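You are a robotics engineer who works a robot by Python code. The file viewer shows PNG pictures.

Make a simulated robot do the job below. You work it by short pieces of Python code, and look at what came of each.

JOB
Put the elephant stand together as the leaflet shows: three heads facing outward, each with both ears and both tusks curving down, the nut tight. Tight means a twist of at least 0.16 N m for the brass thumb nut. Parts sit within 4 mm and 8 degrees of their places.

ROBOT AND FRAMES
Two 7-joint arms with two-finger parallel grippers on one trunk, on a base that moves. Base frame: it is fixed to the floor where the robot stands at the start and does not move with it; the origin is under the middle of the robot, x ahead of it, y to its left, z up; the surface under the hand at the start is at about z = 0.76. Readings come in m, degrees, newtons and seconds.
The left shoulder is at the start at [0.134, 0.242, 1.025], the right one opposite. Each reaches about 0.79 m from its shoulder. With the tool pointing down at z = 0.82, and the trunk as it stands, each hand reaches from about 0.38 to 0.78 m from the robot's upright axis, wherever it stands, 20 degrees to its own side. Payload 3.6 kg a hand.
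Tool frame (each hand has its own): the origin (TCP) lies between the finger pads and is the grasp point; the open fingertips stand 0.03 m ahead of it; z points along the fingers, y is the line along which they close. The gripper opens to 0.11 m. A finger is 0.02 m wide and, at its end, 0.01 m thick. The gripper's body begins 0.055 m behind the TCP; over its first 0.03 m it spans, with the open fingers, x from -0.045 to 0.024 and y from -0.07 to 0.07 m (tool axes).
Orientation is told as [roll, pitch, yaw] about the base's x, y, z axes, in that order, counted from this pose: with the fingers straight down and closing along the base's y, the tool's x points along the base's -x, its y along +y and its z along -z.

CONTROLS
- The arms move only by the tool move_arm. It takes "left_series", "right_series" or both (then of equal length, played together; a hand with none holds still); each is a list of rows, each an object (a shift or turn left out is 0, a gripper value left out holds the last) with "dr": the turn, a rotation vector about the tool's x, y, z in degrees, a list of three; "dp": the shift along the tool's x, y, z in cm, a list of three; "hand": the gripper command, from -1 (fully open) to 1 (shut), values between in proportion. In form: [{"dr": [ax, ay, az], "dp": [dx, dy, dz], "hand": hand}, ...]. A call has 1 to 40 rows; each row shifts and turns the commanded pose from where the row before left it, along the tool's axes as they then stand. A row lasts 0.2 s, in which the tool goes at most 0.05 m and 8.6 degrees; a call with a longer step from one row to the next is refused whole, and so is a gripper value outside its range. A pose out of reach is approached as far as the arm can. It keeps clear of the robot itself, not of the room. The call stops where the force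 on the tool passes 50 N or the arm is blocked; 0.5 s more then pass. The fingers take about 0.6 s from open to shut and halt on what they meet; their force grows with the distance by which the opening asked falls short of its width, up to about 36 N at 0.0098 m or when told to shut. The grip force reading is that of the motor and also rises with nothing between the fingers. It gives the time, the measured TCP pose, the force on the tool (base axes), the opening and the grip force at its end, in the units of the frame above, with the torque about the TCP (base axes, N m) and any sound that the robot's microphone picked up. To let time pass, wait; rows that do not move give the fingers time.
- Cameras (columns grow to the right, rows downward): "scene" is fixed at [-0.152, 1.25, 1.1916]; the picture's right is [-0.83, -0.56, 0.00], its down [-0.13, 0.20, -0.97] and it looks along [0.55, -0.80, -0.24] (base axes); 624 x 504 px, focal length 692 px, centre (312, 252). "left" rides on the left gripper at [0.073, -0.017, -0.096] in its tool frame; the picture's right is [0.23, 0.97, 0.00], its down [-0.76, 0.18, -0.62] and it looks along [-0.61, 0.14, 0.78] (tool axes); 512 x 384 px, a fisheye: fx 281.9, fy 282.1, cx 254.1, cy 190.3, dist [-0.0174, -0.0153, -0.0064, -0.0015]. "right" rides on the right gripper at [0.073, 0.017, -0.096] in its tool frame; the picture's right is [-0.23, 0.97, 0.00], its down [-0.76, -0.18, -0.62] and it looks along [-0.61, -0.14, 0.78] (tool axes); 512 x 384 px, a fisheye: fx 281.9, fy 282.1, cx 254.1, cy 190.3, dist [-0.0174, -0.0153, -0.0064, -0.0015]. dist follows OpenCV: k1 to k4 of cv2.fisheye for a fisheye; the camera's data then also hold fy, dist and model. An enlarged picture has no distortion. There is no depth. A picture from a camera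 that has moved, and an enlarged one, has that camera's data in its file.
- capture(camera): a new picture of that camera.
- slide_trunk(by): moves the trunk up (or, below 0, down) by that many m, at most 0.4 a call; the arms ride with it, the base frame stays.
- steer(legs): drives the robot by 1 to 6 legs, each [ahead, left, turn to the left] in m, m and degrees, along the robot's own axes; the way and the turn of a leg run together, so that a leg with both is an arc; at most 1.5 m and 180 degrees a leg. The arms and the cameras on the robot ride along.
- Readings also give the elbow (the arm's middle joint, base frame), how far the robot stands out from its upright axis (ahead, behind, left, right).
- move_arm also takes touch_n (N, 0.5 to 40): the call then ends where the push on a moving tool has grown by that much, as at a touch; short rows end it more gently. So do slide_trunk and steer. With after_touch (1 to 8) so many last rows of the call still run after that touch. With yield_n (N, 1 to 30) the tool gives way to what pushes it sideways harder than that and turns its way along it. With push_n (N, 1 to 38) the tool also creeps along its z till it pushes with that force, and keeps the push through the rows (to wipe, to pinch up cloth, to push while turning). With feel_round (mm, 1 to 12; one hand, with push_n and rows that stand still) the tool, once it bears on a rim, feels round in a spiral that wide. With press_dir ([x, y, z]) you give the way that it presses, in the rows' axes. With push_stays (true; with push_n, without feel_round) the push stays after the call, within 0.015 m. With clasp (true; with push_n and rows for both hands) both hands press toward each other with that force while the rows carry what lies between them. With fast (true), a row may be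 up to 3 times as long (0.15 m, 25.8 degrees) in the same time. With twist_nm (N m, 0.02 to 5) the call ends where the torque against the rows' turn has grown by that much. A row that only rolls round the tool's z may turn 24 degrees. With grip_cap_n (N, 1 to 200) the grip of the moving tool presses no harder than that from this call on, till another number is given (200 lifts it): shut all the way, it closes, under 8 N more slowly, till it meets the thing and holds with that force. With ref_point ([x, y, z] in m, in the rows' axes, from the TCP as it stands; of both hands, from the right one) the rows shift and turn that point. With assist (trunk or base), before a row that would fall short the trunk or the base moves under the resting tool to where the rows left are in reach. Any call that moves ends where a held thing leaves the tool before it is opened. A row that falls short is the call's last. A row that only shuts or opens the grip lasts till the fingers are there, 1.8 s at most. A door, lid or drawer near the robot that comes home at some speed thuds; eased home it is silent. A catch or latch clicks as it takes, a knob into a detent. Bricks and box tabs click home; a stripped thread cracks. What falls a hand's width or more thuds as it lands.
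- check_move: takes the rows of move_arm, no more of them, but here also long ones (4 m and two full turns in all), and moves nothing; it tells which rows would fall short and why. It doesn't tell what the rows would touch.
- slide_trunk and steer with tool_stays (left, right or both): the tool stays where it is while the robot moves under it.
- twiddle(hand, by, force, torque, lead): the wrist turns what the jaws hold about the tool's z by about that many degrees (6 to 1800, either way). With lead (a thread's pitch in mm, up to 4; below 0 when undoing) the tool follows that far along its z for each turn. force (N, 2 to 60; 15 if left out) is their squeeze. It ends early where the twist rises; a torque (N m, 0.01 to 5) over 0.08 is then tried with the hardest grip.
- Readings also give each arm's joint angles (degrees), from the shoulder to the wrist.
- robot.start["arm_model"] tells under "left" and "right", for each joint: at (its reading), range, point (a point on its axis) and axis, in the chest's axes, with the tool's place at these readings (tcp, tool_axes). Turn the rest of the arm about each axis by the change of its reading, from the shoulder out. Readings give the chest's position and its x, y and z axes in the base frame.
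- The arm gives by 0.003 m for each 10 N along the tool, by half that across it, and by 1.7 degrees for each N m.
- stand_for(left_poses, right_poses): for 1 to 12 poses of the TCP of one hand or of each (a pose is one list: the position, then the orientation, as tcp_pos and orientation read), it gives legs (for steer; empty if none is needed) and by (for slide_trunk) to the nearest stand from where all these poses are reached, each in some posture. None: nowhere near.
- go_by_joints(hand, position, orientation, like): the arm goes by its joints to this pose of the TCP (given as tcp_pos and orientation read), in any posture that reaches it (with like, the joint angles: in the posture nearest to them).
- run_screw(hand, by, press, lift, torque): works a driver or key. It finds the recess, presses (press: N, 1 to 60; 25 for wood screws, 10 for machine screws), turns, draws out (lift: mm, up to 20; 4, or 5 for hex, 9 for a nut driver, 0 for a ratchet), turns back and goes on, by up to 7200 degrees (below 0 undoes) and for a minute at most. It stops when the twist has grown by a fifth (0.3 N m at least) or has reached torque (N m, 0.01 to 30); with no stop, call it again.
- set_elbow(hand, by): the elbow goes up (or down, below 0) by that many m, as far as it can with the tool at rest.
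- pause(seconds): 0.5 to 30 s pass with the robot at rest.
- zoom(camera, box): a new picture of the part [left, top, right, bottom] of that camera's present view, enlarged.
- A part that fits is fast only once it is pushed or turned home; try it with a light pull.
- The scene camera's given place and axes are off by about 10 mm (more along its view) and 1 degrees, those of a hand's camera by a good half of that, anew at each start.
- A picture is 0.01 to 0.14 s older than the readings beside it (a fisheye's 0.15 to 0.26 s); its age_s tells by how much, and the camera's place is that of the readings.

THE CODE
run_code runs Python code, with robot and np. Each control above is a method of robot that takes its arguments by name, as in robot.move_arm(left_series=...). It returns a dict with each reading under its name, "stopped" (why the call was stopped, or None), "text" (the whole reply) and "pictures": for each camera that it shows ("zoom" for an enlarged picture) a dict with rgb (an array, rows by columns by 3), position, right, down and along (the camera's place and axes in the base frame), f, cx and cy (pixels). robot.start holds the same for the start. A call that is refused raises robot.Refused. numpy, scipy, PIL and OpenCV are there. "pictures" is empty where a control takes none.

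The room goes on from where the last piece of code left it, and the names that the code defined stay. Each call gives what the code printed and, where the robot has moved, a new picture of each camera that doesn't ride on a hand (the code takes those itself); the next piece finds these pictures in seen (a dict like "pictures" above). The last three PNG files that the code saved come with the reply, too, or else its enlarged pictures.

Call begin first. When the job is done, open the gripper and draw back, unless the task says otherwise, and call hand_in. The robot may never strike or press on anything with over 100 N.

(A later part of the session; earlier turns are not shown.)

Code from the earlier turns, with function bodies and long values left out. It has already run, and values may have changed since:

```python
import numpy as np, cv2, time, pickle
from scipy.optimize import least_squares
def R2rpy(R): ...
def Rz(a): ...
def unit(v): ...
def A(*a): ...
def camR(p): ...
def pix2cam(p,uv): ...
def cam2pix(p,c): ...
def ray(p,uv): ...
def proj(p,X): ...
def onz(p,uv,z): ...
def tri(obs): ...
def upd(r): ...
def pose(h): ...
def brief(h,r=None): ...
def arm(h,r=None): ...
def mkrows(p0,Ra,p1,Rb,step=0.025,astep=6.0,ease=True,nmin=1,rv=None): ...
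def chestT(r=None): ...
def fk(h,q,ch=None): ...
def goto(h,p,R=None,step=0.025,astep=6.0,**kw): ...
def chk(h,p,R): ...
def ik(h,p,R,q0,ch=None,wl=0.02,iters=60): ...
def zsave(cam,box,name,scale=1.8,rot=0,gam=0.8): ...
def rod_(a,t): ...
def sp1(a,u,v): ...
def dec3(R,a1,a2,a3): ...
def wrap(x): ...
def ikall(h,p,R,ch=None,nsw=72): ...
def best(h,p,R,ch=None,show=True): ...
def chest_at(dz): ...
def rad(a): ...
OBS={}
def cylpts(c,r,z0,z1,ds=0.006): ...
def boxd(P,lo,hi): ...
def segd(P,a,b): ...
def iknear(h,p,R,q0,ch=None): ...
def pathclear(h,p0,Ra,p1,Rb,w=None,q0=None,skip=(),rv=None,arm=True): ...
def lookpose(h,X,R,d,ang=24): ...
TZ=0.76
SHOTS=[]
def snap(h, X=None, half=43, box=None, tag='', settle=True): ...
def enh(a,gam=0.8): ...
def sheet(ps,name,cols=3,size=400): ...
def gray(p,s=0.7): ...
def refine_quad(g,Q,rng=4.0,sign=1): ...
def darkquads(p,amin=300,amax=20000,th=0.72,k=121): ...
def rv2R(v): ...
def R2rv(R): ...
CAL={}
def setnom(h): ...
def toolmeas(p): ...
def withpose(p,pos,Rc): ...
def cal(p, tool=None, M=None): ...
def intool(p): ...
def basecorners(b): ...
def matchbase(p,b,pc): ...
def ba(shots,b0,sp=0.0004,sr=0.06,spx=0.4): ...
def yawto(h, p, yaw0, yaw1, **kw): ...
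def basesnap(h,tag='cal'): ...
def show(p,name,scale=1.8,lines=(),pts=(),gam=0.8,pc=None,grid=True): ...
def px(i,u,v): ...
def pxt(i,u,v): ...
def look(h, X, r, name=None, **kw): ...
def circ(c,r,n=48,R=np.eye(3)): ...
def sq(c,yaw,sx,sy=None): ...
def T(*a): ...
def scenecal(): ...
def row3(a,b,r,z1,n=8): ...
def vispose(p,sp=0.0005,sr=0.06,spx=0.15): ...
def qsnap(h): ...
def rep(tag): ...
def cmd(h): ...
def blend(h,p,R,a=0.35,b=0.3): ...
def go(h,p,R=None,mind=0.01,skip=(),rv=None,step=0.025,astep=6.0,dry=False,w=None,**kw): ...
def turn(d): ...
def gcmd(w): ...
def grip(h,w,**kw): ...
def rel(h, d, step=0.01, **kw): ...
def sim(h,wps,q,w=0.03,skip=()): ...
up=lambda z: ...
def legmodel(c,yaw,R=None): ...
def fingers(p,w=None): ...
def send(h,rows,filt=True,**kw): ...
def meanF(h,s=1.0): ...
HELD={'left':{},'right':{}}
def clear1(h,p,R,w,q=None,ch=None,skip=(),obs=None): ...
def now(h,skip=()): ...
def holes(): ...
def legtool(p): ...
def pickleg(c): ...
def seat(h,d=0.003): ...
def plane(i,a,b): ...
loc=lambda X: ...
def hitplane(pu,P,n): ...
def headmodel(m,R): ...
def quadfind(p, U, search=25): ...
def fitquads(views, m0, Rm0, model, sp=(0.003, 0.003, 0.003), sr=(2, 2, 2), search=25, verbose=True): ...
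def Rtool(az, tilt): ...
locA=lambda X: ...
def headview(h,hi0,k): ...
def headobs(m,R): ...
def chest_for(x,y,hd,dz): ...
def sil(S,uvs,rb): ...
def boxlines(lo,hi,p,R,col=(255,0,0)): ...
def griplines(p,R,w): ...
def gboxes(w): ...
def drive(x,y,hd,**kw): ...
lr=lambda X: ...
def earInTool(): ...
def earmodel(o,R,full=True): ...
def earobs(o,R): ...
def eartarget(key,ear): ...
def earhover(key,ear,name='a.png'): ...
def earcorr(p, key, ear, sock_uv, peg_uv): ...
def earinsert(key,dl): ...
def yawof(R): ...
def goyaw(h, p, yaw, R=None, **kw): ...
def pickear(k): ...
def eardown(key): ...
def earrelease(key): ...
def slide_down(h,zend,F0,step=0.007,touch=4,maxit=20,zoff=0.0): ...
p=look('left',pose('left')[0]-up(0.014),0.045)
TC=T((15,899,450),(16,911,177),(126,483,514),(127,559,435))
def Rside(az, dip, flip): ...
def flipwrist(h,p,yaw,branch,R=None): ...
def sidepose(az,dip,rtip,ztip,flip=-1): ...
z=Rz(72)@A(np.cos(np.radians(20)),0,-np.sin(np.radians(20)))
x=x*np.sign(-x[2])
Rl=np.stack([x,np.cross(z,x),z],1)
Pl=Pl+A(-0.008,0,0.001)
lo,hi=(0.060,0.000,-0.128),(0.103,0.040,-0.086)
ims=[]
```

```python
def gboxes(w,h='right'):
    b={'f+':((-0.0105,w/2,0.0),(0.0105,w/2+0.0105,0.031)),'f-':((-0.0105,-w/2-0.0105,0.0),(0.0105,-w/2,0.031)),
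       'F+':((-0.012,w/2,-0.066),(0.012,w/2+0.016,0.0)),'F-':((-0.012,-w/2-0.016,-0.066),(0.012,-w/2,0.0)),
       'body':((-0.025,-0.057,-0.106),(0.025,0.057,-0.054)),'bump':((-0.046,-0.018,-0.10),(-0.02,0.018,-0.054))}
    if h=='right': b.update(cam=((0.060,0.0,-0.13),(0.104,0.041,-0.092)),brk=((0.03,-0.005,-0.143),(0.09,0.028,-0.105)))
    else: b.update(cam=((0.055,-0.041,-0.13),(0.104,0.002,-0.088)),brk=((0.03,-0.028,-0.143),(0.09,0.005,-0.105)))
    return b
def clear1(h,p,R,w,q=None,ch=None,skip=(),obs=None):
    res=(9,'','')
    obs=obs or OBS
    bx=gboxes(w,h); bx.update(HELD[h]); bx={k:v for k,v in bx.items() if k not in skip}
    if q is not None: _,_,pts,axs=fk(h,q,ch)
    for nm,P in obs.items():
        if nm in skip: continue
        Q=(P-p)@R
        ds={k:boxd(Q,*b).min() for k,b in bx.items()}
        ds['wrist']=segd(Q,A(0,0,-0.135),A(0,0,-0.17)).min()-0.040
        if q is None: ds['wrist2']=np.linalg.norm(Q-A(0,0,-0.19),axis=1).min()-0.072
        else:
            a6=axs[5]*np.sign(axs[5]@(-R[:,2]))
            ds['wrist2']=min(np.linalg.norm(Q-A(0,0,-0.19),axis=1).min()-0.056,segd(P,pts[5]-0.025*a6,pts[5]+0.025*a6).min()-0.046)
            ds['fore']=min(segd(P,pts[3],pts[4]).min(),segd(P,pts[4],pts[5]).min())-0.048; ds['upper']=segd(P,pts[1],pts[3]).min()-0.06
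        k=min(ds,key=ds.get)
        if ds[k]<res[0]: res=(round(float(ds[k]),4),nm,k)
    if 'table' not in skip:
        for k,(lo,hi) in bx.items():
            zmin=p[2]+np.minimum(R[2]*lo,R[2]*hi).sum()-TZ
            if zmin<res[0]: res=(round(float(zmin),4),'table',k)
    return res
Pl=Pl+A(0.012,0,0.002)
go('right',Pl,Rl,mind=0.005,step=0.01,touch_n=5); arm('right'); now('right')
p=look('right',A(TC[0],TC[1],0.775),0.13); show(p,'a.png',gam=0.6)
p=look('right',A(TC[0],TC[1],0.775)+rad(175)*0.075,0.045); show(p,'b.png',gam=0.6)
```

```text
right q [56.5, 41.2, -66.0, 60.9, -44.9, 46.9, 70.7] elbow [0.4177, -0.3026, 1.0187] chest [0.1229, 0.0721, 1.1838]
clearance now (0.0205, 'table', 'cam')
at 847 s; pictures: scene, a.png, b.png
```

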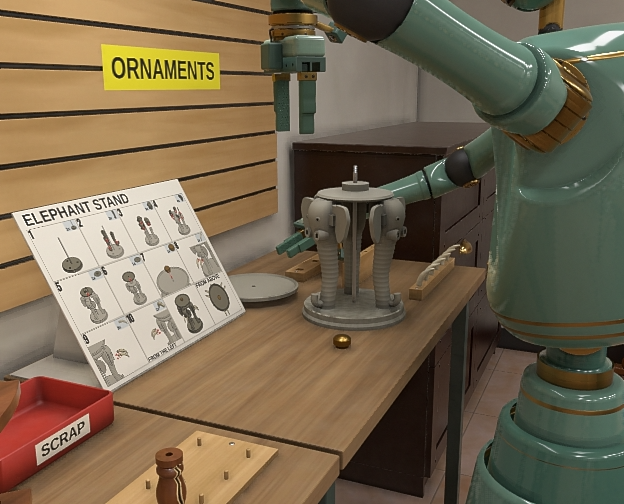

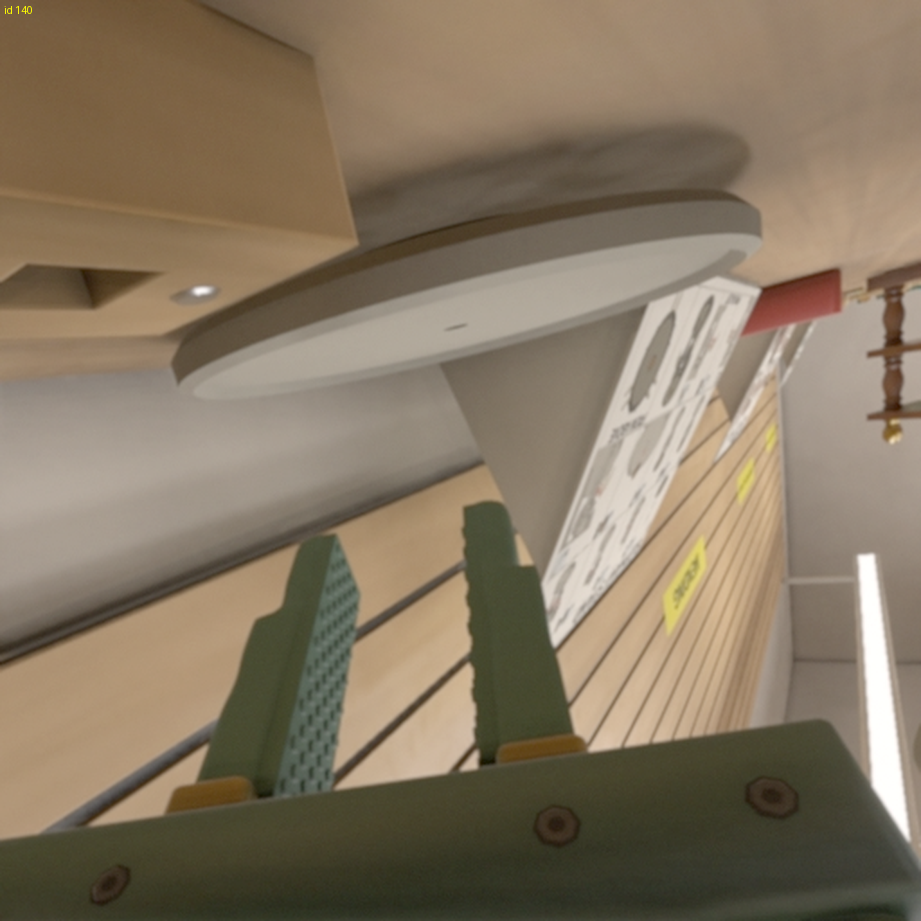

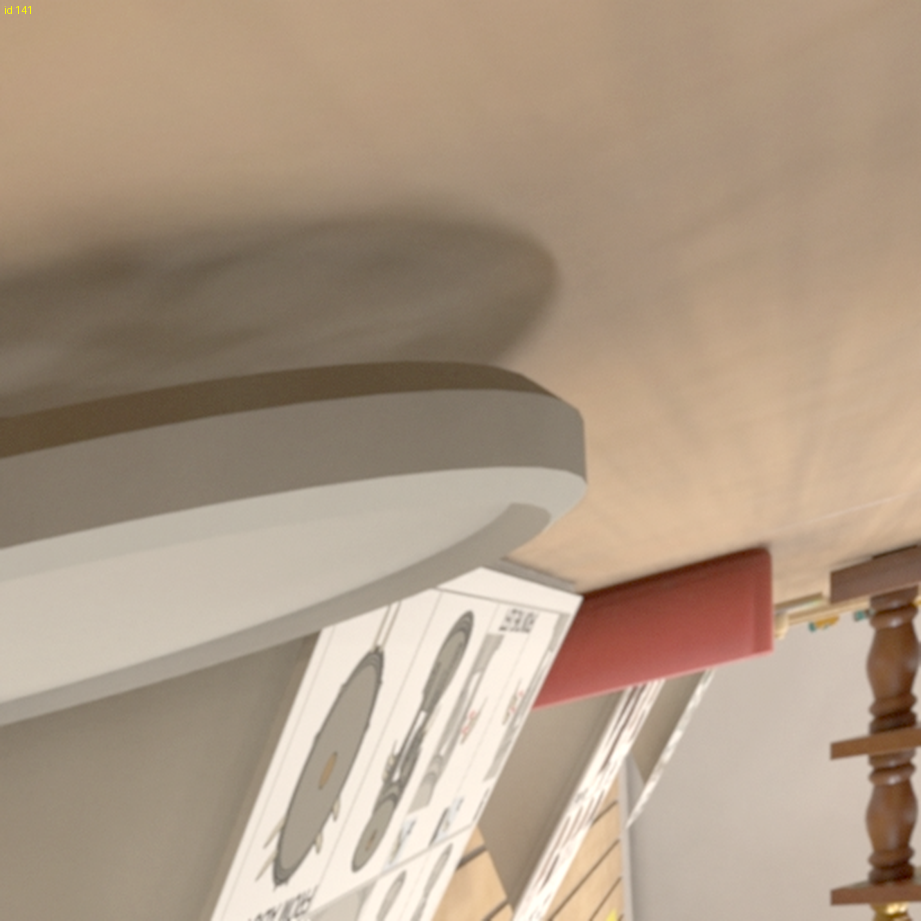

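```python
def fitcirc(curves,c0,init):
    def f(x):
        c=c0[:2]+x[:2]; res=[x[:2]*1000/2]
        for j,(nm,obs) in enumerate(curves.items()):
            r,z=x[2+2*j:4+2*j]; C=circ(A(c[0],c[1],z),r,1440)
            for i,us in obs:
                pc=cal(SHOTS[i]); U=proj(pc,C); sc=np.linalg.norm(A(*c,z)-pc['position'])/pc['f']*1000
                for u in us:
                    q=px(i,*u)[1]; k=np.linalg.norm(U[:-1]-q,axis=1).argmin(); t=unit(U[k+1]-U[k]); res.append([(t[0]*(q-U[k])[1]-t[1]*(q-U[k])[0])*sc/0.4])
        return np.concatenate(res)
    s=least_squares(f,np.r_[0,0,np.ravel(init)],x_scale=1e-3,diff_step=None,loss='soft_l1')
    print('centre',c0[:2]+s.x[:2],'rms',np.sqrt(np.mean(s.fun**2))*0.4)
    for j,nm in enumerate(curves): print(nm,s.x[2+2*j:4+2*j])
    return c0[:2]+s.x[:2]
curves={'walltop':[(141,[(0,549),(200,503),(400,472),(520,467),(570,473)]),(140,[(200,366),(300,322),(500,264),(700,234)]),(139,[(250,483),(450,485),(700,466),(950,408)]),(126,[(136,440),(823,470),(300,185)])],
'wallbot':[(141,[(0,459),(200,419),(400,393),(520,391)]),(140,[(300,291),(500,232),(650,203)]),(139,[(300,538),(500,535),(750,508),(1000,442)]),(138,[(200,682),(500,612),(700,515)])],
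'chamfer':[(141,[(0,418),(200,380),(400,361),(490,366)]),(140,[(400,241),(550,205),(680,189)]),(138,[(400,658),(550,610)])],
'peak':[(139,[(200,102),(500,82),(800,103),(1000,152),(1112,250)]),(141,[(0,580),(200,540),(400,511),(520,503)]),(126,[(149,440),(809,470),(500,756)])],
'floor':[(139,[(200,140),(500,115),(800,134),(1000,192),(1084,290)]),(126,[(793,470),(500,739),(170,440)])]}
c=fitcirc(curves,TC,[(0.098,0.782),(0.098,0.775),(0.088,0.771),(0.094,0.785),(0.09,0.78)])
p=snap('right',box=[235,110,295,150]); show(p,'a.png',gam=0.45,lines=[circ(A(c[0],c[1],0.76),0.026,100),(circ(A(c[0],c[1],0.76),0.04,100),(0,255,0))])
```

```text
centre [0.7412 0.0962] rms 0.549397196954302
walltop [0.0983 0.7817]
wallbot [0.1    0.7753]
chamfer [0.0942 0.7709]
peak [0.0941 0.7839]
floor [0.0903 0.7795]
at 847 s; pictures: scene, a.png
```

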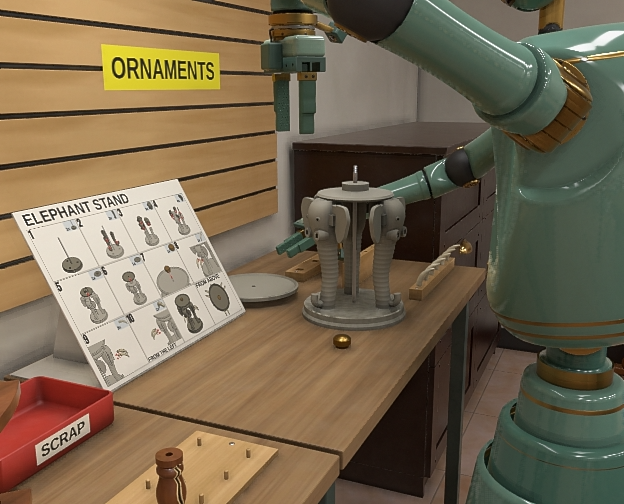

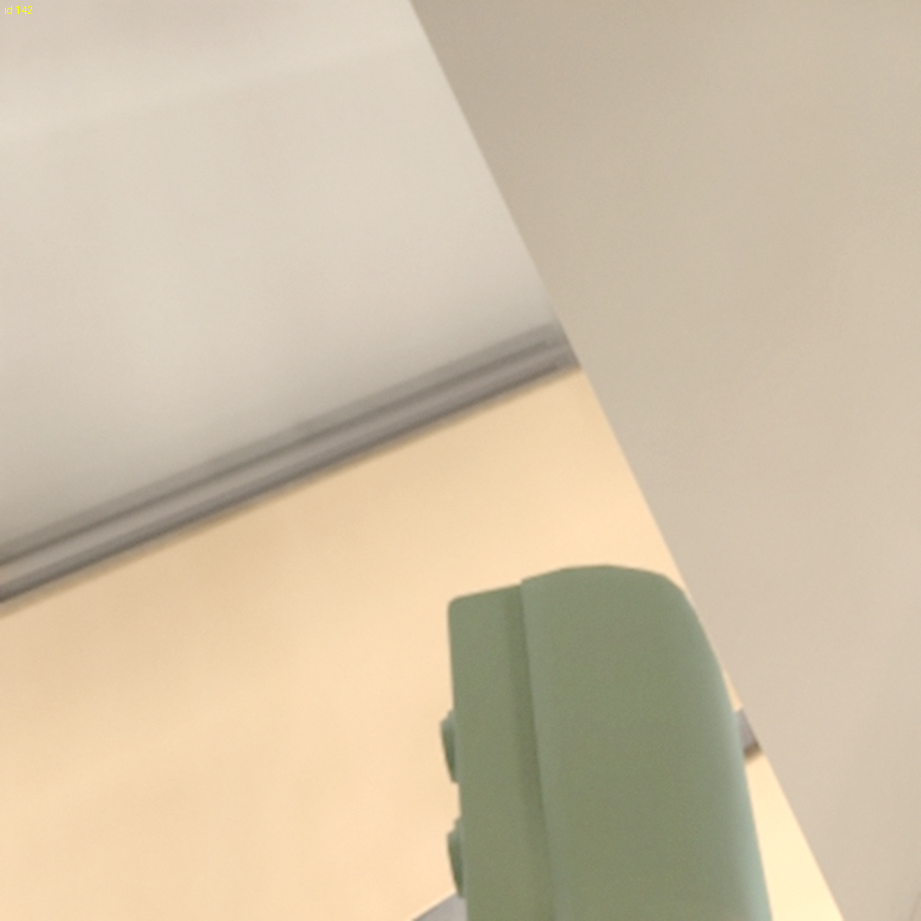

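```python
TC=A(c[0],c[1],0.7797)
print('foot edge radius',np.linalg.norm((onz(*px(140,478,216),0.76)-TC)[:2]))
TPROF=np.array([(0.0,0.0197),(0.09,0.0197),(0.094,0.024),(0.0983,0.0217),(0.1,0.0153),(0.094,0.011),(0.03,0.011)])
OBS['tray']=np.vstack([circ(A(TC[0],TC[1],0.76+z),r,160) for r,z in TPROF[1:-1]]+[circ(A(TC[0],TC[1],0.7797),r,80) for r in (0.08,0.07,0.05)])
def pinchpose(az,dip,r,z,w):
    # r,z: inner corner of the lower fingertip
    R=Rside(az,dip,-1); n=-R[:,1]; assert n[2]>0
    return A(TC[0],TC[1],z)-rad(az)*r+n*w/2-R[:,2]*0.031,R
for az in (60,63,66,69,72):
    for dip in (32,):
        out=[]
        for r in (0.106,0.092):
            P,R=pinchpose(az,dip,r,0.770,0.022); q,_=iknear('right',P,R,np.array([56,44,-69,68,-55,42,1]))
            out.append([clear1('right',P,R,0.022,q,skip=[k for k in OBS if k!=nm]+['table']) for nm in ('legs','ears')]+[clear1('right',P,R,0.022,q,skip=('legs','ears','tray','f+'))])
        print(az,dip,np.round(q)); print('   ',out[0]); print('   ',out[1])
```

```text
foot edge radius 0.052528000181617865
60 32 [ 61.  45. -86.  78. -59.  12.  25.]
    [(0.025, 'legs', 'F+'), (-0.001, 'ears', 'body'), (0.0129, 'table', 'F+')]
    [(0.025, 'legs', 'F+'), (0.0052, 'ears', 'body'), (0.0129, 'table', 'F+')]
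63 32 [ 56.  43. -75.  75. -66.  22.  20.]
    [(0.0175, 'legs', 'F+'), (0.0057, 'ears', 'body'), (0.0129, 'table', 'F+')]
    [(0.0176, 'legs', 'F+'), (0.013, 'ears', 'body'), (0.0129, 'table', 'F+')]
66 32 [ 56.  42. -73.  71. -62.  28.  11.]
    [(0.0099, 'legs', 'F+'), (0.0136, 'ears', 'bump'), (0.0129, 'table', 'F+')]
    [(0.0104, 'legs', 'F+'), (0.0153, 'ears', 'wrist2'), (0.0129, 'table', 'F+')]
69 32 [ 56.  40. -71.  66. -61.  35.   3.]
    [(0.0022, 'legs', 'F+'), (0.0158, 'ears', 'wrist2'), (0.0129, 'table', 'F+')]
    [(0.0043, 'legs', 'F+'), (0.018, 'ears', 'wrist2'), (0.0129, 'table', 'F+')]
72 32 [ 58.  39. -73.  61. -57.  40.  -5.]
    [(-0.0035, 'legs', 'F+'), (0.0197, 'ears', 'wrist2'), (0.0129, 'table', 'F+')]
    [(0.0021, 'legs', 'body'), (0.0227, 'ears', 'wrist2'), (0.0129, 'table', 'F+')]
at 847 s; pictures: none, as the robot has not moved
```

```python
import time, inspect
print(brief('right')); print(brief('left'))
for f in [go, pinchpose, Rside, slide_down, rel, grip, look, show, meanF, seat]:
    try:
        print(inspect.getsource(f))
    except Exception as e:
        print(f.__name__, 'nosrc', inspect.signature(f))
print(OBS.keys())
print(TPROF)
```

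```text
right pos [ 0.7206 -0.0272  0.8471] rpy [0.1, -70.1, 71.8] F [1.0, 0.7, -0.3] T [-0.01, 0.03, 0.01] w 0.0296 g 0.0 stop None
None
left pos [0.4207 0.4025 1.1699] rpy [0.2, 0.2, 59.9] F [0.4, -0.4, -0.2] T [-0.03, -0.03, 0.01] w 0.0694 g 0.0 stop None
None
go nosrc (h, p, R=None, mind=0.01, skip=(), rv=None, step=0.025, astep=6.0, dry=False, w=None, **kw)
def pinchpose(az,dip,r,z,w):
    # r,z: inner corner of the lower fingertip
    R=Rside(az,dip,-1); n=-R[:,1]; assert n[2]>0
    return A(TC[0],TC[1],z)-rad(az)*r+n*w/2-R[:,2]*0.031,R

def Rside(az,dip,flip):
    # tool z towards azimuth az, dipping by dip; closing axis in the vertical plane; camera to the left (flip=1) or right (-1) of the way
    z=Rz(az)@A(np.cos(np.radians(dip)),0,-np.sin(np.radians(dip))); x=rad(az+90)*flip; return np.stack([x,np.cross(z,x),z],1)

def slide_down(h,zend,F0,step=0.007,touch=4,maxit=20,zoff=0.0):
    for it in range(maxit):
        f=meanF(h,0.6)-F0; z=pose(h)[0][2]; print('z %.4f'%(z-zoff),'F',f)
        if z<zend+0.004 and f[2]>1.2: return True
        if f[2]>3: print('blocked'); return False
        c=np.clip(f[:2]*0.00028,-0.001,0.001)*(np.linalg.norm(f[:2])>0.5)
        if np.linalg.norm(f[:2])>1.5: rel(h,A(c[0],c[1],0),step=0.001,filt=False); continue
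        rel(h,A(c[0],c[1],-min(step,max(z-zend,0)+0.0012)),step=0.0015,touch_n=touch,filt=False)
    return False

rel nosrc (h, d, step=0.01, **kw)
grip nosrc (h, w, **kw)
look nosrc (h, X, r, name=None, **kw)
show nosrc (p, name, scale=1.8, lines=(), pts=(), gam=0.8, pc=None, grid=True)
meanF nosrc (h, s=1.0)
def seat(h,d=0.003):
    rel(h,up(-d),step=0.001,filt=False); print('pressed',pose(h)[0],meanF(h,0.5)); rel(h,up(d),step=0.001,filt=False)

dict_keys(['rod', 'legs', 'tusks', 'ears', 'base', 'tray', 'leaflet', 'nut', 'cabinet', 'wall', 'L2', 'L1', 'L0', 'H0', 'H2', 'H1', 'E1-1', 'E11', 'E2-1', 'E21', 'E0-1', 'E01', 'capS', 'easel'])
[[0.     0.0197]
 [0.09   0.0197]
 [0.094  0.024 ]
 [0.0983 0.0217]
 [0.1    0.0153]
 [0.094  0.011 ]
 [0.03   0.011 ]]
at 847 s; pictures: none, as the robot has not moved
```

```python
for k,v in OBS.items(): print(k, v if not hasattr(v,'shape') else (v.shape, v.min(0).round(3), v.max(0).round(3)))
print(HELD)
r=rel('right',up(0.09),step=0.015); brief('right'); print(arm('right'))
```

```text
rod ((283, 3), array([0.488, 0.086, 0.78 ]), array([0.497, 0.094, 1.06 ]))
legs ((217, 3), array([ 0.702, -0.283,  0.781]), array([ 0.786, -0.038,  0.781]))
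tusks ((800, 3), array([ 0.393, -0.39 ,  0.76 ]), array([ 0.496, -0.07 ,  0.83 ]))
ears ((630, 3), array([ 0.575, -0.341,  0.77 ]), array([ 0.638, -0.032,  0.825]))
base ((296, 3), array([ 0.392, -0.01 ,  0.76 ]), array([0.592, 0.19 , 0.785]))
tray ((1048, 3), array([ 0.641, -0.004,  0.771]), array([0.841, 0.196, 0.784]))
leaflet ((660, 3), array([0.622, 0.183, 0.76 ]), array([0.842, 0.634, 1.027]))
nut ((90, 3), array([0.403, 0.245, 0.76 ]), array([0.435, 0.277, 0.785]))
cabinet ((912, 3), array([ 0.51 , -0.873,  0.76 ]), array([ 1.015, -0.419,  1.051]))
wall ((2700, 3), array([ 0.799, -0.328,  0.86 ]), array([0.969, 0.769, 1.385]))
L2 ((333, 3), array([0.498, 0.126, 0.784]), array([0.542, 0.169, 0.928]))
L1 ((333, 3), array([0.507, 0.015, 0.784]), array([0.55 , 0.059, 0.928]))
L0 ((333, 3), array([0.407, 0.063, 0.784]), array([0.45 , 0.107, 0.928]))
H0 ((562, 3), array([0.391, 0.041, 0.914]), array([0.455, 0.129, 0.997]))
H2 ((562, 3), array([0.482, 0.12 , 0.914]), array([0.563, 0.188, 0.997]))
H1 ((562, 3), array([ 0.494, -0.004,  0.914]), array([0.569, 0.065, 0.997]))
E1-1 ((306, 3), array([ 0.463, -0.016,  0.924]), array([0.508, 0.017, 0.993]))
E11 ((306, 3), array([0.555, 0.047, 0.925]), array([0.6  , 0.08 , 0.994]))
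E2-1 ((306, 3), array([0.549, 0.115, 0.925]), array([0.596, 0.142, 0.994]))
E21 ((306, 3), array([0.449, 0.163, 0.925]), array([0.496, 0.191, 0.994]))
E0-1 ((306, 3), array([0.413, 0.115, 0.925]), array([0.424, 0.165, 0.994]))
E01 ((306, 3), array([0.421, 0.005, 0.925]), array([0.432, 0.054, 0.994]))
capS ((400, 3), array([0.417, 0.015, 0.997]), array([0.567, 0.165, 1.023]))
easel ((500, 3), array([0.675, 0.21 , 0.76 ]), array([0.866, 0.242, 1.023]))
{'left': {}, 'right': {}}
right pos [ 0.7225 -0.0274  0.9367] rpy [0.1, -70.0, 71.8] F [-1.0, -0.6, -0.7] T [0.03, -0.02, -0.02] w 0.0296 g 0.0 stop None
right q [65.6, 49.7, -70.4, 75.6, -48.0, 41.6, 87.8] elbow [0.424, -0.3412, 1.0666] chest [0.1228, 0.0721, 1.1838]
None
at 849 s; pictures: scene
```

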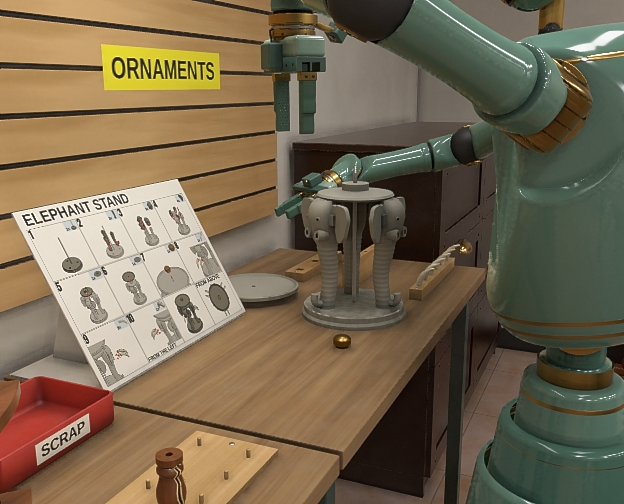

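```python
az,dip,w=65.5,32,0.022
p0,Rp=pinchpose(az,dip,0.106,0.770,w)
p1,_=pinchpose(az,dip,0.0915,0.7695,w)
print(p0,p1,R2rpy(Rp))
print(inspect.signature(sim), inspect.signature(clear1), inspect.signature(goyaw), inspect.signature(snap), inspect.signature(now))
try:
    go('right',p0+up(0.10),Rp,dry=True)
except Exception as e: print('ERR',e)
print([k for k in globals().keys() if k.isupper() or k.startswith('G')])
```

```text
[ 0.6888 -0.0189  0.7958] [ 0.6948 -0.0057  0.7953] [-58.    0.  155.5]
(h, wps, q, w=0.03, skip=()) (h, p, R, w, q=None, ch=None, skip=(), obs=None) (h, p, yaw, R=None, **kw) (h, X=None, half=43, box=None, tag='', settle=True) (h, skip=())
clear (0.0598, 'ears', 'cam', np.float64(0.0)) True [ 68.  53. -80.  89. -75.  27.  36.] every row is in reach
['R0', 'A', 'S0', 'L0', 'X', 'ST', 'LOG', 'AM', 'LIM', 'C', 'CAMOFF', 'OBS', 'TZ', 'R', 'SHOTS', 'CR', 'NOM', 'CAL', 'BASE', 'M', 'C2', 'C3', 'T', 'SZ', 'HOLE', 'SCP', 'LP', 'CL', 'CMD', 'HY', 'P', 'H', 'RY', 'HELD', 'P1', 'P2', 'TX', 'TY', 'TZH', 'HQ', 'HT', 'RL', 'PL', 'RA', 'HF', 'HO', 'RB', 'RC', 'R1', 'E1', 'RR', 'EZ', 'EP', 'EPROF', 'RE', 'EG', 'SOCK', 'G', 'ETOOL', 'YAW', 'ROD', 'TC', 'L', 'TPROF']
at 849 s; pictures: scene
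```

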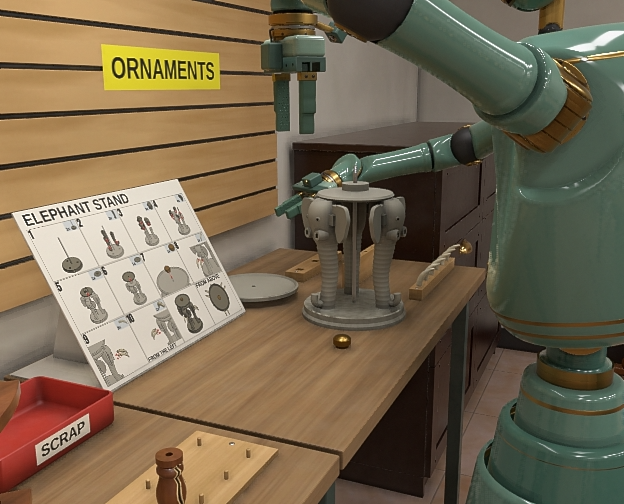

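```python
r=go('right',p0+up(0.10),Rp); grip('right',w,grip_cap_n=200); brief('right'); arm('right')
for dz in [0.05,0.02,0.0]:
    print(dz, clear1('right',p0+up(dz),Rp,w), clear1('right',p0+up(dz),Rp,w,skip=('tray',)))
print(clear1('right',p1,Rp,w,skip=('tray',)))
try: go('right',p0+up(0.035),Rp,dry=True)
except Exception as e: print(e)
p=snap('right'); show(p,'a',lines=[circ(A(TC[0],TC[1],0.7753),0.1)] if False else ())
```

```text
right pos [ 0.6876 -0.0181  0.8951] rpy [-57.9, -0.4, 155.5] F [0.1, -0.5, -0.5] T [0.0, -0.01, -0.04] w 0.0212 g 0.1 stop None
right q [65.3, 52.8, -75.7, 88.9, -79.1, 29.5, 37.8] elbow [0.4131, -0.353, 1.0733] chest [0.1229, 0.0721, 1.1838]
0.05 (0.0283, 'ears', 'body') (0.0283, 'ears', 'body')
0.02 (0.0109, 'tray', 'f+') (0.0127, 'ears', 'body')
0.0 (0.0003, 'ears', 'wrist2') (0.0003, 'ears', 'wrist2')
(0.0006, 'table', 'f+')
clear (0.0184, 'ears', 'body', np.float64(1.0)) True [ 56.  47. -71.  80. -72.  28.  23.] every row is in reach
Traceback (most recent call last):
  File "code106", line 7, in <module>
    p=snap('right'); show(p,'a',lines=[circ(A(TC[0],TC[1],0.7753),0.1)] if False else ())
ValueError: cannot convert float NaN to integer
at 854 s; pictures: scene
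```

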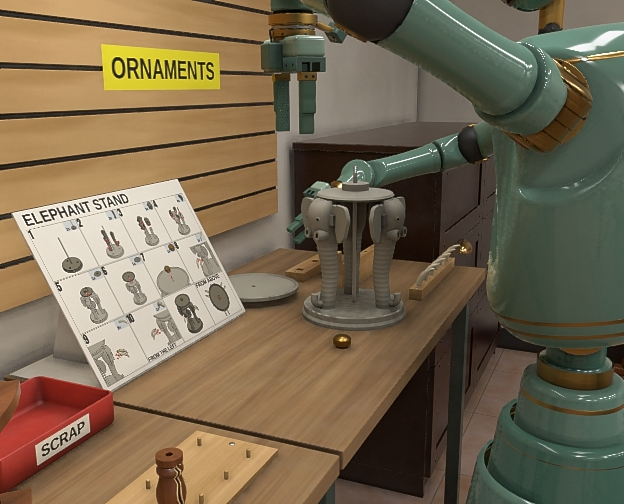

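```python
for dip in [30,32,34,36]:
  for az in [62,66,68,70,72,75]:
    out=[]
    for r_ in [0.106,0.0915]:
        pp,RR_=pinchpose(az,dip,r_,0.7600+0.010*np.cos(np.radians(dip))+0.001,w)
        out.append(clear1('right',pp,RR_,w,skip=('tray','table','legs','base')))
        out.append(clear1('right',pp,RR_,w,skip=('tray','table','ears','base')))
    print(dip,az,out)
import types
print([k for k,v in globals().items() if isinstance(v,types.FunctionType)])
```

```text
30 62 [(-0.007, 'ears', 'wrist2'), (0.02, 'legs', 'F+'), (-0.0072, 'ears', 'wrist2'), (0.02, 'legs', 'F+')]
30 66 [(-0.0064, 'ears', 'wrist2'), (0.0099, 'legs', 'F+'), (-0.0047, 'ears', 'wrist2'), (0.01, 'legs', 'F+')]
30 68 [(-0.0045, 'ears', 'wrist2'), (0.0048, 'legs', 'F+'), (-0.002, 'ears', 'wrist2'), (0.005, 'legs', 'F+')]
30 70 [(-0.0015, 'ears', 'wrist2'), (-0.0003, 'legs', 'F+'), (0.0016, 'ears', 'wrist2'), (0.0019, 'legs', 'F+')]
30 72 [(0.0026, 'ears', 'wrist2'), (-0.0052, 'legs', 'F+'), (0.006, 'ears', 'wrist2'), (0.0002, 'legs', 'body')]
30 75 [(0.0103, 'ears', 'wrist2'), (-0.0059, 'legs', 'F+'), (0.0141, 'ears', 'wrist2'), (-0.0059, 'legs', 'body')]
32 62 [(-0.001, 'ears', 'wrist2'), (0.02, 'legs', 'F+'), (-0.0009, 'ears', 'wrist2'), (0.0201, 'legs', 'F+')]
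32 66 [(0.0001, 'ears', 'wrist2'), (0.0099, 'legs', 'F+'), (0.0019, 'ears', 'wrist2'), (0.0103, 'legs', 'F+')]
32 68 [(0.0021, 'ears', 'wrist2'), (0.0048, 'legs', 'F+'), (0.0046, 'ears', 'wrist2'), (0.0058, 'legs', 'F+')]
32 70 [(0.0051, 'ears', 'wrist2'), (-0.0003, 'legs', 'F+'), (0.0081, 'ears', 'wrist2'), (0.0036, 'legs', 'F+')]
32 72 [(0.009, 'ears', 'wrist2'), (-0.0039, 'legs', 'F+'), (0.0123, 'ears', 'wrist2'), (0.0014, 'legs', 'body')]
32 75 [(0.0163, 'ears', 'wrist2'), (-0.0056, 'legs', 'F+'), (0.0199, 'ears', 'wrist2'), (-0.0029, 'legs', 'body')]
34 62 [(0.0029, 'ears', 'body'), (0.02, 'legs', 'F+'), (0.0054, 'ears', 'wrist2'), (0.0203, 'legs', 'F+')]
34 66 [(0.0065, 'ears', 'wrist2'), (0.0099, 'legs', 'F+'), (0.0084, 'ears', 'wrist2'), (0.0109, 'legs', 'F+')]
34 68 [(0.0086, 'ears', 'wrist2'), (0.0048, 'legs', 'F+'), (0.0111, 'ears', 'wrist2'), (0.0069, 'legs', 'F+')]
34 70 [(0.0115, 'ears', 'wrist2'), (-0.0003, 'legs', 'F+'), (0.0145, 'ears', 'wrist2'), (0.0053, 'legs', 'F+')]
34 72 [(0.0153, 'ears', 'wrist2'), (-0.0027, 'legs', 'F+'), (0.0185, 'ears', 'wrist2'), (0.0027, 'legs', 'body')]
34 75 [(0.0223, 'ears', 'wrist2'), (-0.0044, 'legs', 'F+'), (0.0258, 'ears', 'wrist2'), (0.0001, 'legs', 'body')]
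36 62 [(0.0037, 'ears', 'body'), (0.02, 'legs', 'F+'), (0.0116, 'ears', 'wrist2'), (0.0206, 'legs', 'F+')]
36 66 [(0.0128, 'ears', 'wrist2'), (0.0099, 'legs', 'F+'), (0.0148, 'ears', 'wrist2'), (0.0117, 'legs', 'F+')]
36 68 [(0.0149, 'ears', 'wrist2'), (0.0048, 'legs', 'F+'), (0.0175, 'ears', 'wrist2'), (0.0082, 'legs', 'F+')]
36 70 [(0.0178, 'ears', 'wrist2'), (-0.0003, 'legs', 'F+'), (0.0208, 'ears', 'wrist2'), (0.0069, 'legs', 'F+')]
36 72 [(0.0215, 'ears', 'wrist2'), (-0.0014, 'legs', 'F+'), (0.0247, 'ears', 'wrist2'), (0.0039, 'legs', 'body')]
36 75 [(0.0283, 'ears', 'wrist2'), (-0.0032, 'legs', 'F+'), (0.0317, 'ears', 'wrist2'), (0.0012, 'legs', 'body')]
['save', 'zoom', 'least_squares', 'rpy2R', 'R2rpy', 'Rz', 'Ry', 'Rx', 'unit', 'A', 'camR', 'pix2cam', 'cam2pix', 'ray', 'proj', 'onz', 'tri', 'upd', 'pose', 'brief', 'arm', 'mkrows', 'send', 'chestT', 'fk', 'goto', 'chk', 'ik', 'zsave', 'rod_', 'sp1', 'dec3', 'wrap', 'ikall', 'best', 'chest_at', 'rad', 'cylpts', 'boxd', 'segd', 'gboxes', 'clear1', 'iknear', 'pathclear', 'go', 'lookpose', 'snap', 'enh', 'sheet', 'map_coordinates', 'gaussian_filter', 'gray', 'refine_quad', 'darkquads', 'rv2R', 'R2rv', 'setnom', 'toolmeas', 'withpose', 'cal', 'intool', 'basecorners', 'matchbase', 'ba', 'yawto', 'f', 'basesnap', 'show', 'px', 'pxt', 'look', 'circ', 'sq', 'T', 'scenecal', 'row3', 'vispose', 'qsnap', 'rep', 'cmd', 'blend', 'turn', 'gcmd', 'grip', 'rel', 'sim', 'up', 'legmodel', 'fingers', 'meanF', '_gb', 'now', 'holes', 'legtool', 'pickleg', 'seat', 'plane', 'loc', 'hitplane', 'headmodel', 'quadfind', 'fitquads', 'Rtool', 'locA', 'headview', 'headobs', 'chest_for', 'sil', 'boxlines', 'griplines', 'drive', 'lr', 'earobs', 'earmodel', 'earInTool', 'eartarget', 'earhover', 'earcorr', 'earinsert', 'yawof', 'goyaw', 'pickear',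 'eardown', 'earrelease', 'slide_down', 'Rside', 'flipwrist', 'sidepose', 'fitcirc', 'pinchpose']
at 854 s; pictures: none, as the robot has not moved
```

```python
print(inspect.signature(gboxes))
try:
    g=gboxes('right',0.022)
except Exception as e:
    print(e); g=gboxes(0.022)
for k in (g.items() if isinstance(g,dict) else g): print(k)
p=robot.zoom(camera='scene',box=[240,130,440,300])
```

```text
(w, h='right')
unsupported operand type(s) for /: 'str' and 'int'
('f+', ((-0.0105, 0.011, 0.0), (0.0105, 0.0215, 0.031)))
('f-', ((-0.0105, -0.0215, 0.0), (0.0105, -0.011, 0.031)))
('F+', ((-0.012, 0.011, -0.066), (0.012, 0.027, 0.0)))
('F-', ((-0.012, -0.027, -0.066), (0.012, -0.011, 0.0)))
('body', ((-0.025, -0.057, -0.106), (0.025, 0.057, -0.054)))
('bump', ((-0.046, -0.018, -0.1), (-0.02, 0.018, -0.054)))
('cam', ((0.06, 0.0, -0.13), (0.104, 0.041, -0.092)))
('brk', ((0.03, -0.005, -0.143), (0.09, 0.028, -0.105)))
at 854 s; pictures: 1205_zoom.png
```

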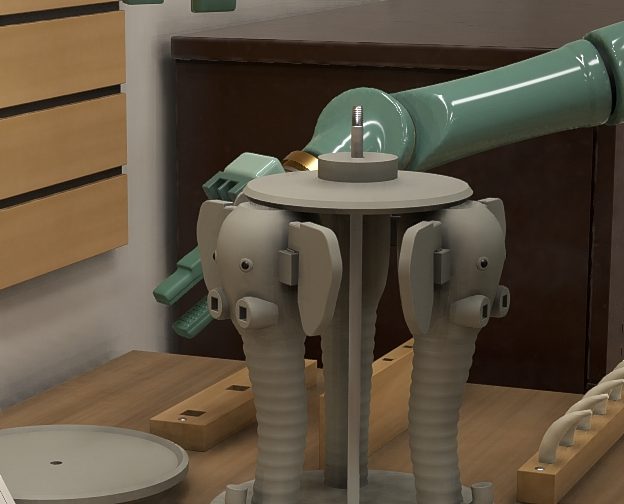

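```python
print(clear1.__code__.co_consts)
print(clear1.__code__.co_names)
print(OBS['ears'][::21].round(3))
pL=robot.capture(camera='left')
from PIL import Image
Image.fromarray(pL['pictures']['left']['rgb']).resize((1024,768)).save('L.png')
```

```text
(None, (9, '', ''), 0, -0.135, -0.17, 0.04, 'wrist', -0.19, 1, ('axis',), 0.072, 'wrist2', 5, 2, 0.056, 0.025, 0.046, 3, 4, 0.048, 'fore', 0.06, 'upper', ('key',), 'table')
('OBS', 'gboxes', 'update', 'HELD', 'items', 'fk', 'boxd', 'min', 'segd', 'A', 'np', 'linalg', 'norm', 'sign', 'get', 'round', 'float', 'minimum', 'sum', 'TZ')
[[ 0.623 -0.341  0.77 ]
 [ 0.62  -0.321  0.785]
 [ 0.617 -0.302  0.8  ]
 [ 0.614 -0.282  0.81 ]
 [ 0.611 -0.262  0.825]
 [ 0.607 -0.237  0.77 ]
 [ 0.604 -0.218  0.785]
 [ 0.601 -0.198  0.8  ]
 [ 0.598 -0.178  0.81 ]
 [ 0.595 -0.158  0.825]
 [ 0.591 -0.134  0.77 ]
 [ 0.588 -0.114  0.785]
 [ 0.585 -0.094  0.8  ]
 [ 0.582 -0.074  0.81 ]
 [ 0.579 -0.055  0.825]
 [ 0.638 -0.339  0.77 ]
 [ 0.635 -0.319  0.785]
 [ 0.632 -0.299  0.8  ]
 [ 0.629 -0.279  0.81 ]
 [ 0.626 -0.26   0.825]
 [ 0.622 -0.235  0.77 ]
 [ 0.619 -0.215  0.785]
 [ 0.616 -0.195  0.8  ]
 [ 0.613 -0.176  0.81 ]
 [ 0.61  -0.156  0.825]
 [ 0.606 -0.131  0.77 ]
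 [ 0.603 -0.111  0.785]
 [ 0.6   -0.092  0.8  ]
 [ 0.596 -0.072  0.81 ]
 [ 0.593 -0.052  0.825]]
at 854 s; pictures: L.png
```

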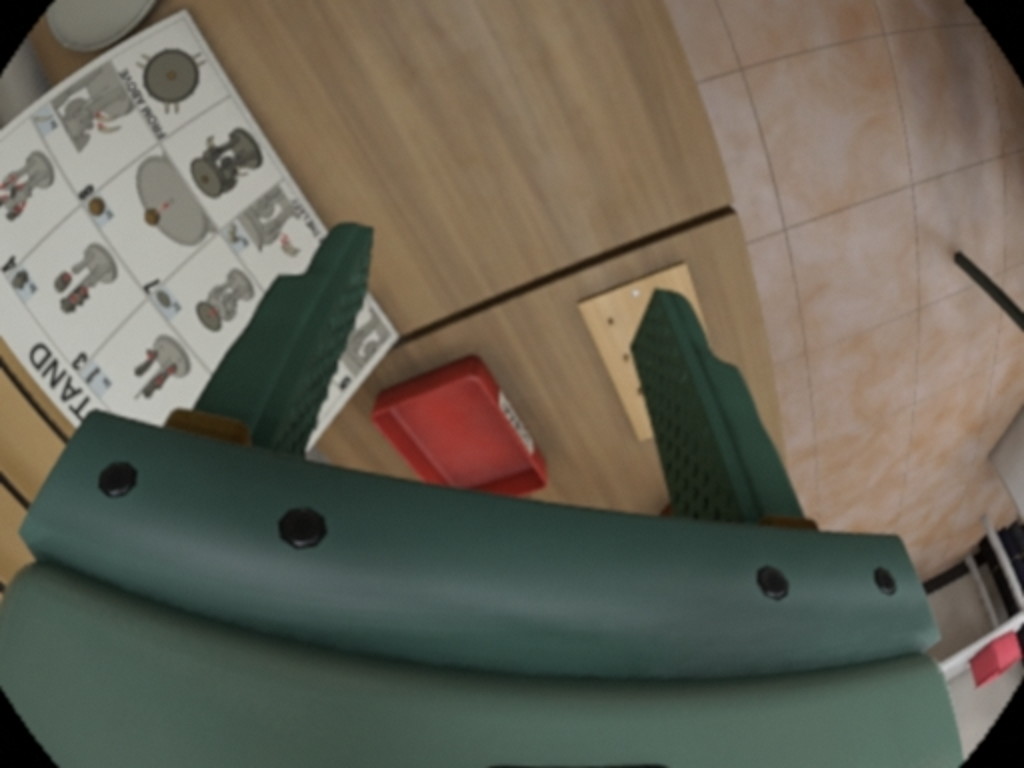

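```python
az,dip,w=66.0,34,0.022
p0,Rp=pinchpose(az,dip,0.106,0.7702,w)
r=go('right',p0+up(0.025),Rp,mind=0.008); brief('right'); arm('right')
def traylines(c=None,R=np.eye(3)):
    if c is None: c=A(TC[0],TC[1],0.76)
    out=[]
    for r_,h_ in [(0.094,0.024),(0.1,0.0153),(0.094,0.011),(0.09,0.0197),(0.0045,0.0197)]:
        t=np.radians(np.arange(0,361,3)); P_=np.stack([r_*np.cos(t),r_*np.sin(t),h_+0*t],1)
        out.append(c+P_@R.T)
    return out
tip=pose('right')[0]+Rp[:,2]*0.04
p=look('right',tip,0.06); 
show(p,'a',lines=traylines()); show(p,'b',grid=False)
```

```text
right pos [ 0.6896 -0.0182  0.8203] rpy [-56.0, 0.1, 156.2] F [1.0, 1.3, 0.1] T [-0.01, -0.01, 0.01] w 0.0212 g 0.0 stop None
right q [57.4, 46.1, -72.5, 77.7, -73.9, 29.6, 23.4] elbow [0.4145, -0.3256, 1.0329] chest [0.1229, 0.0721, 1.1838]
Traceback (most recent call last):
  File "code110", line 13, in <module>
    show(p,'a',lines=traylines()); show(p,'b',grid=False)
    ~~~~^^^^^^^^^^^^^^^^^^^^^^^^^
ValueError: unknown file extension:
at 856 s; pictures: scene, 1211_zoom.png
```

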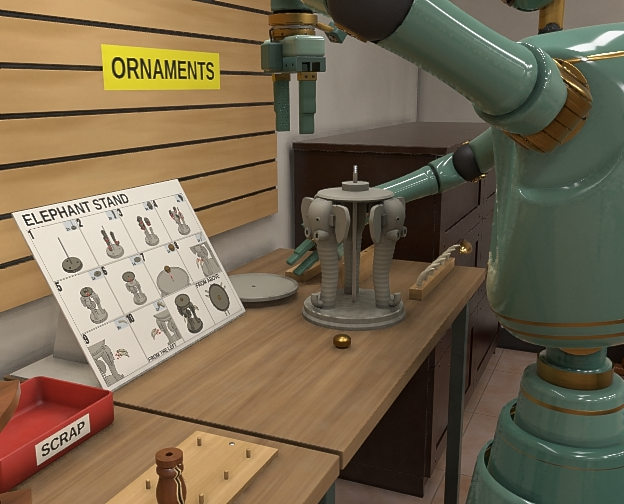

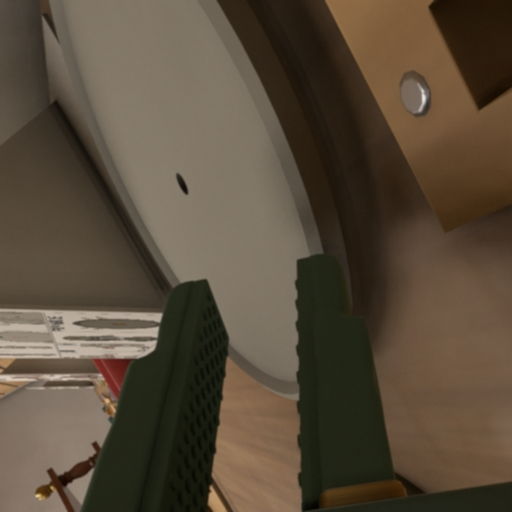

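```python
F0=meanF('right',0.8); print(F0)
r=rel('right',p0+up(0.005)-pose('right')[0],step=0.004,touch_n=4); brief('right')
r=rel('right',up(-0.008),step=0.001,touch_n=3); brief('right'); print(r['stopped'], pose('right')[0]-p0, meanF('right',0.6)-F0)
tip=pose('right')[0]+Rp[:,2]*0.035
p=look('right',tip,0.035); 
show(p,'a.png',lines=traylines()); show(p,'b.png',grid=False)
```

```text
[ 0.06  0.12 -0.07]
right pos [ 0.6926 -0.0193  0.8029] rpy [-56.0, 0.1, 156.1] F [-1.0, 0.4, -0.1] T [-0.01, -0.01, 0.01] w 0.0212 g 0.0 stop None
right pos [ 0.6913 -0.0189  0.7951] rpy [-56.0, 0.1, 156.1] F [-0.3, 1.2, -0.8] T [-0.01, -0.01, 0.0] w 0.0212 g 0.0 stop None
None [ 0.0011 -0.0004 -0.0016] [ 0.15 -0.21 -0.09]
at 862 s; pictures: scene, a.png, b.png
```

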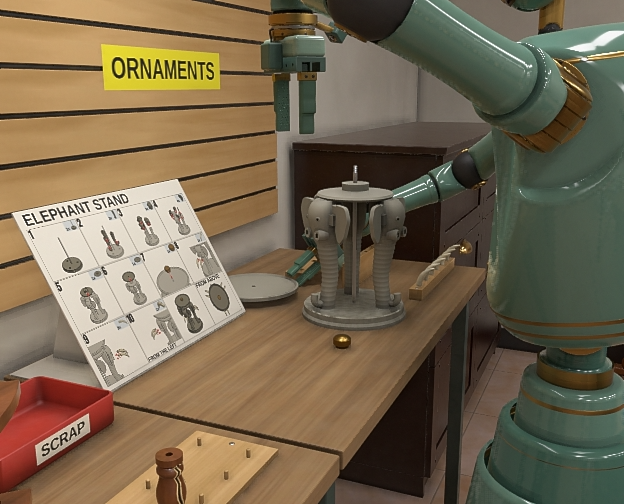

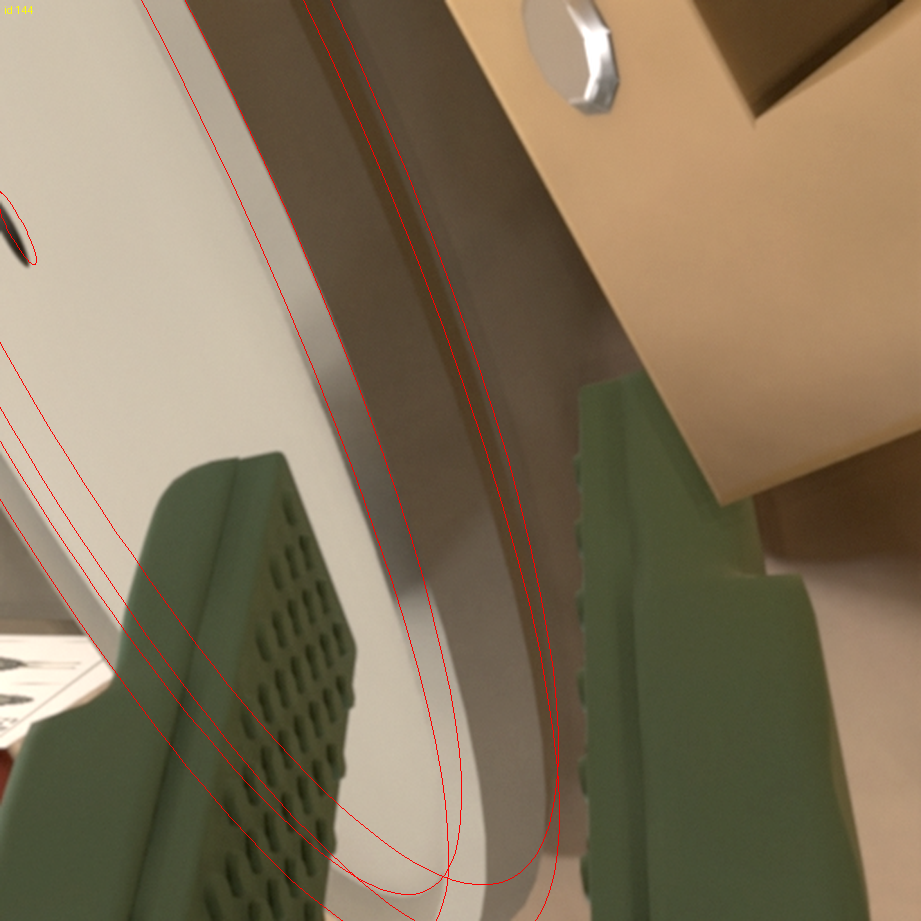

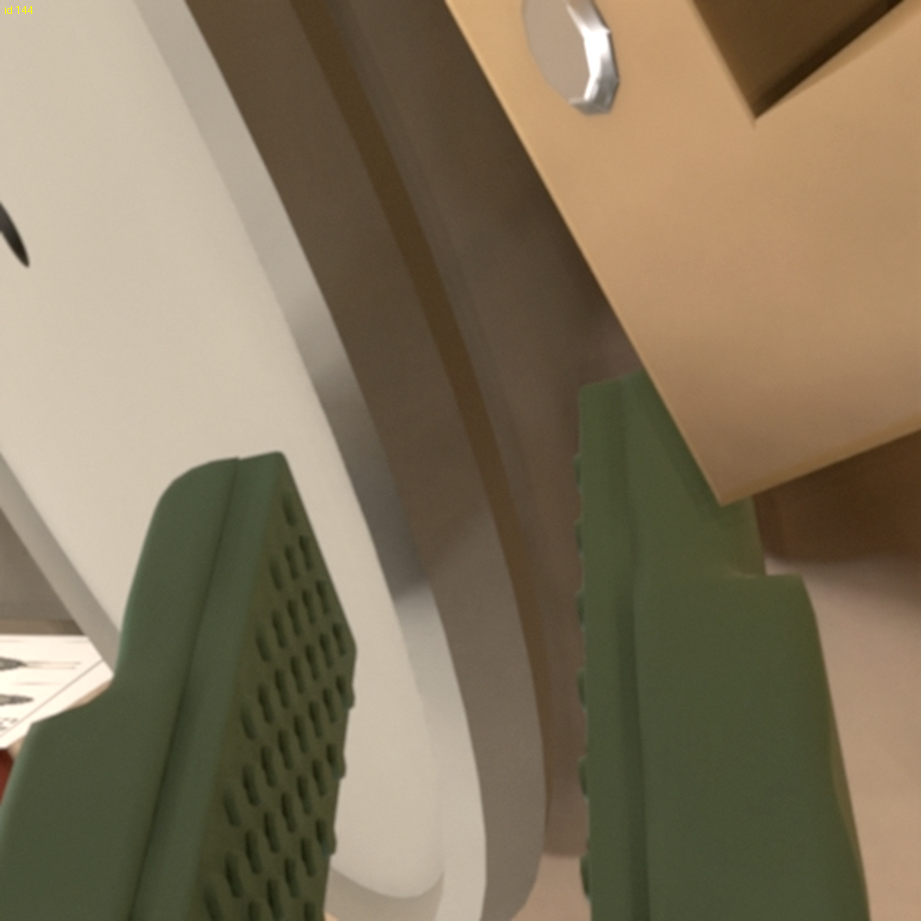

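```python
r=rel('right',up(-0.005),step=0.0007,touch_n=2.5,filt=False); brief('right'); print(r['stopped'], pose('right')[0]-p0, meanF('right',0.6)-F0)
```

```text
touch: stopped in row 6 (right hand
right pos [ 0.6898 -0.0195  0.7946] rpy [-56.0, 0.1, 156.2] F [-1.2, 0.0, 2.8] T [0.08, 0.03, 0.03] w 0.0213 g 0.0 stop stopped in row 6 (right hand): the force on the tool changed by as much as was asked; the commanded pose now lies on the row's line, as far along as the tool got
stopped in row 6 (right hand): the force on the tool changed by as much as was asked; the commanded pose now lies on the row's line, as far along as the tool got [-0.0004 -0.001  -0.0021] [-0.71  0.    2.33]
at 864 s; pictures: scene
```

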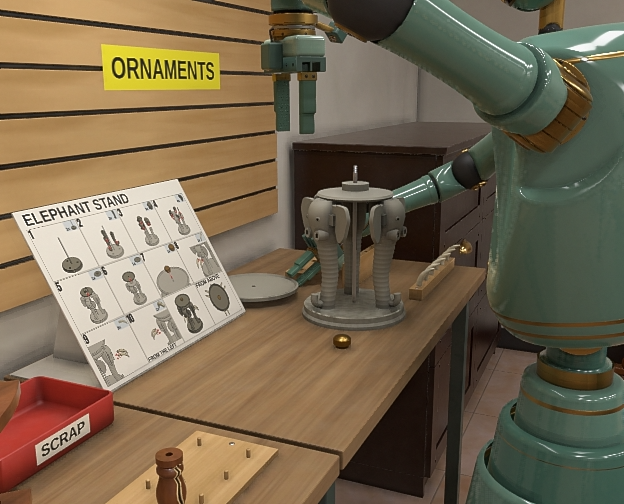

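```python
r=rel('right',up(0.0011),step=0.001,filt=False); print(pose('right')[0]-p0, meanF('right',0.6)-F0)
r=rel('right',rad(az)*0.011,step=0.002,touch_n=2.5,filt=False); print(r['stopped'],pose('right')[0]-p0, meanF('right',0.6)-F0)
def tipr():
    p_,R_=pose('right'); c=p_+R_[:,2]*0.031+R_[:,1]*0.0106
    return np.hypot(*(c[:2]-TC[:2])), c[2]-0.76
print(tipr())
tip=pose('right')[0]+Rp[:,2]*0.035
p=look('right',tip,0.035); 
show(p,'a.png',lines=traylines())
```

```text
[ 0.0023  0.0001 -0.0029] [-0.27  0.    0.1 ]
None [ 0.0056  0.0093 -0.0012] [-0.44 -0.62 -0.34]
(np.float64(0.09508550540793148), np.float64(0.00944279146129845))
at 868 s; pictures: scene, a.png
```

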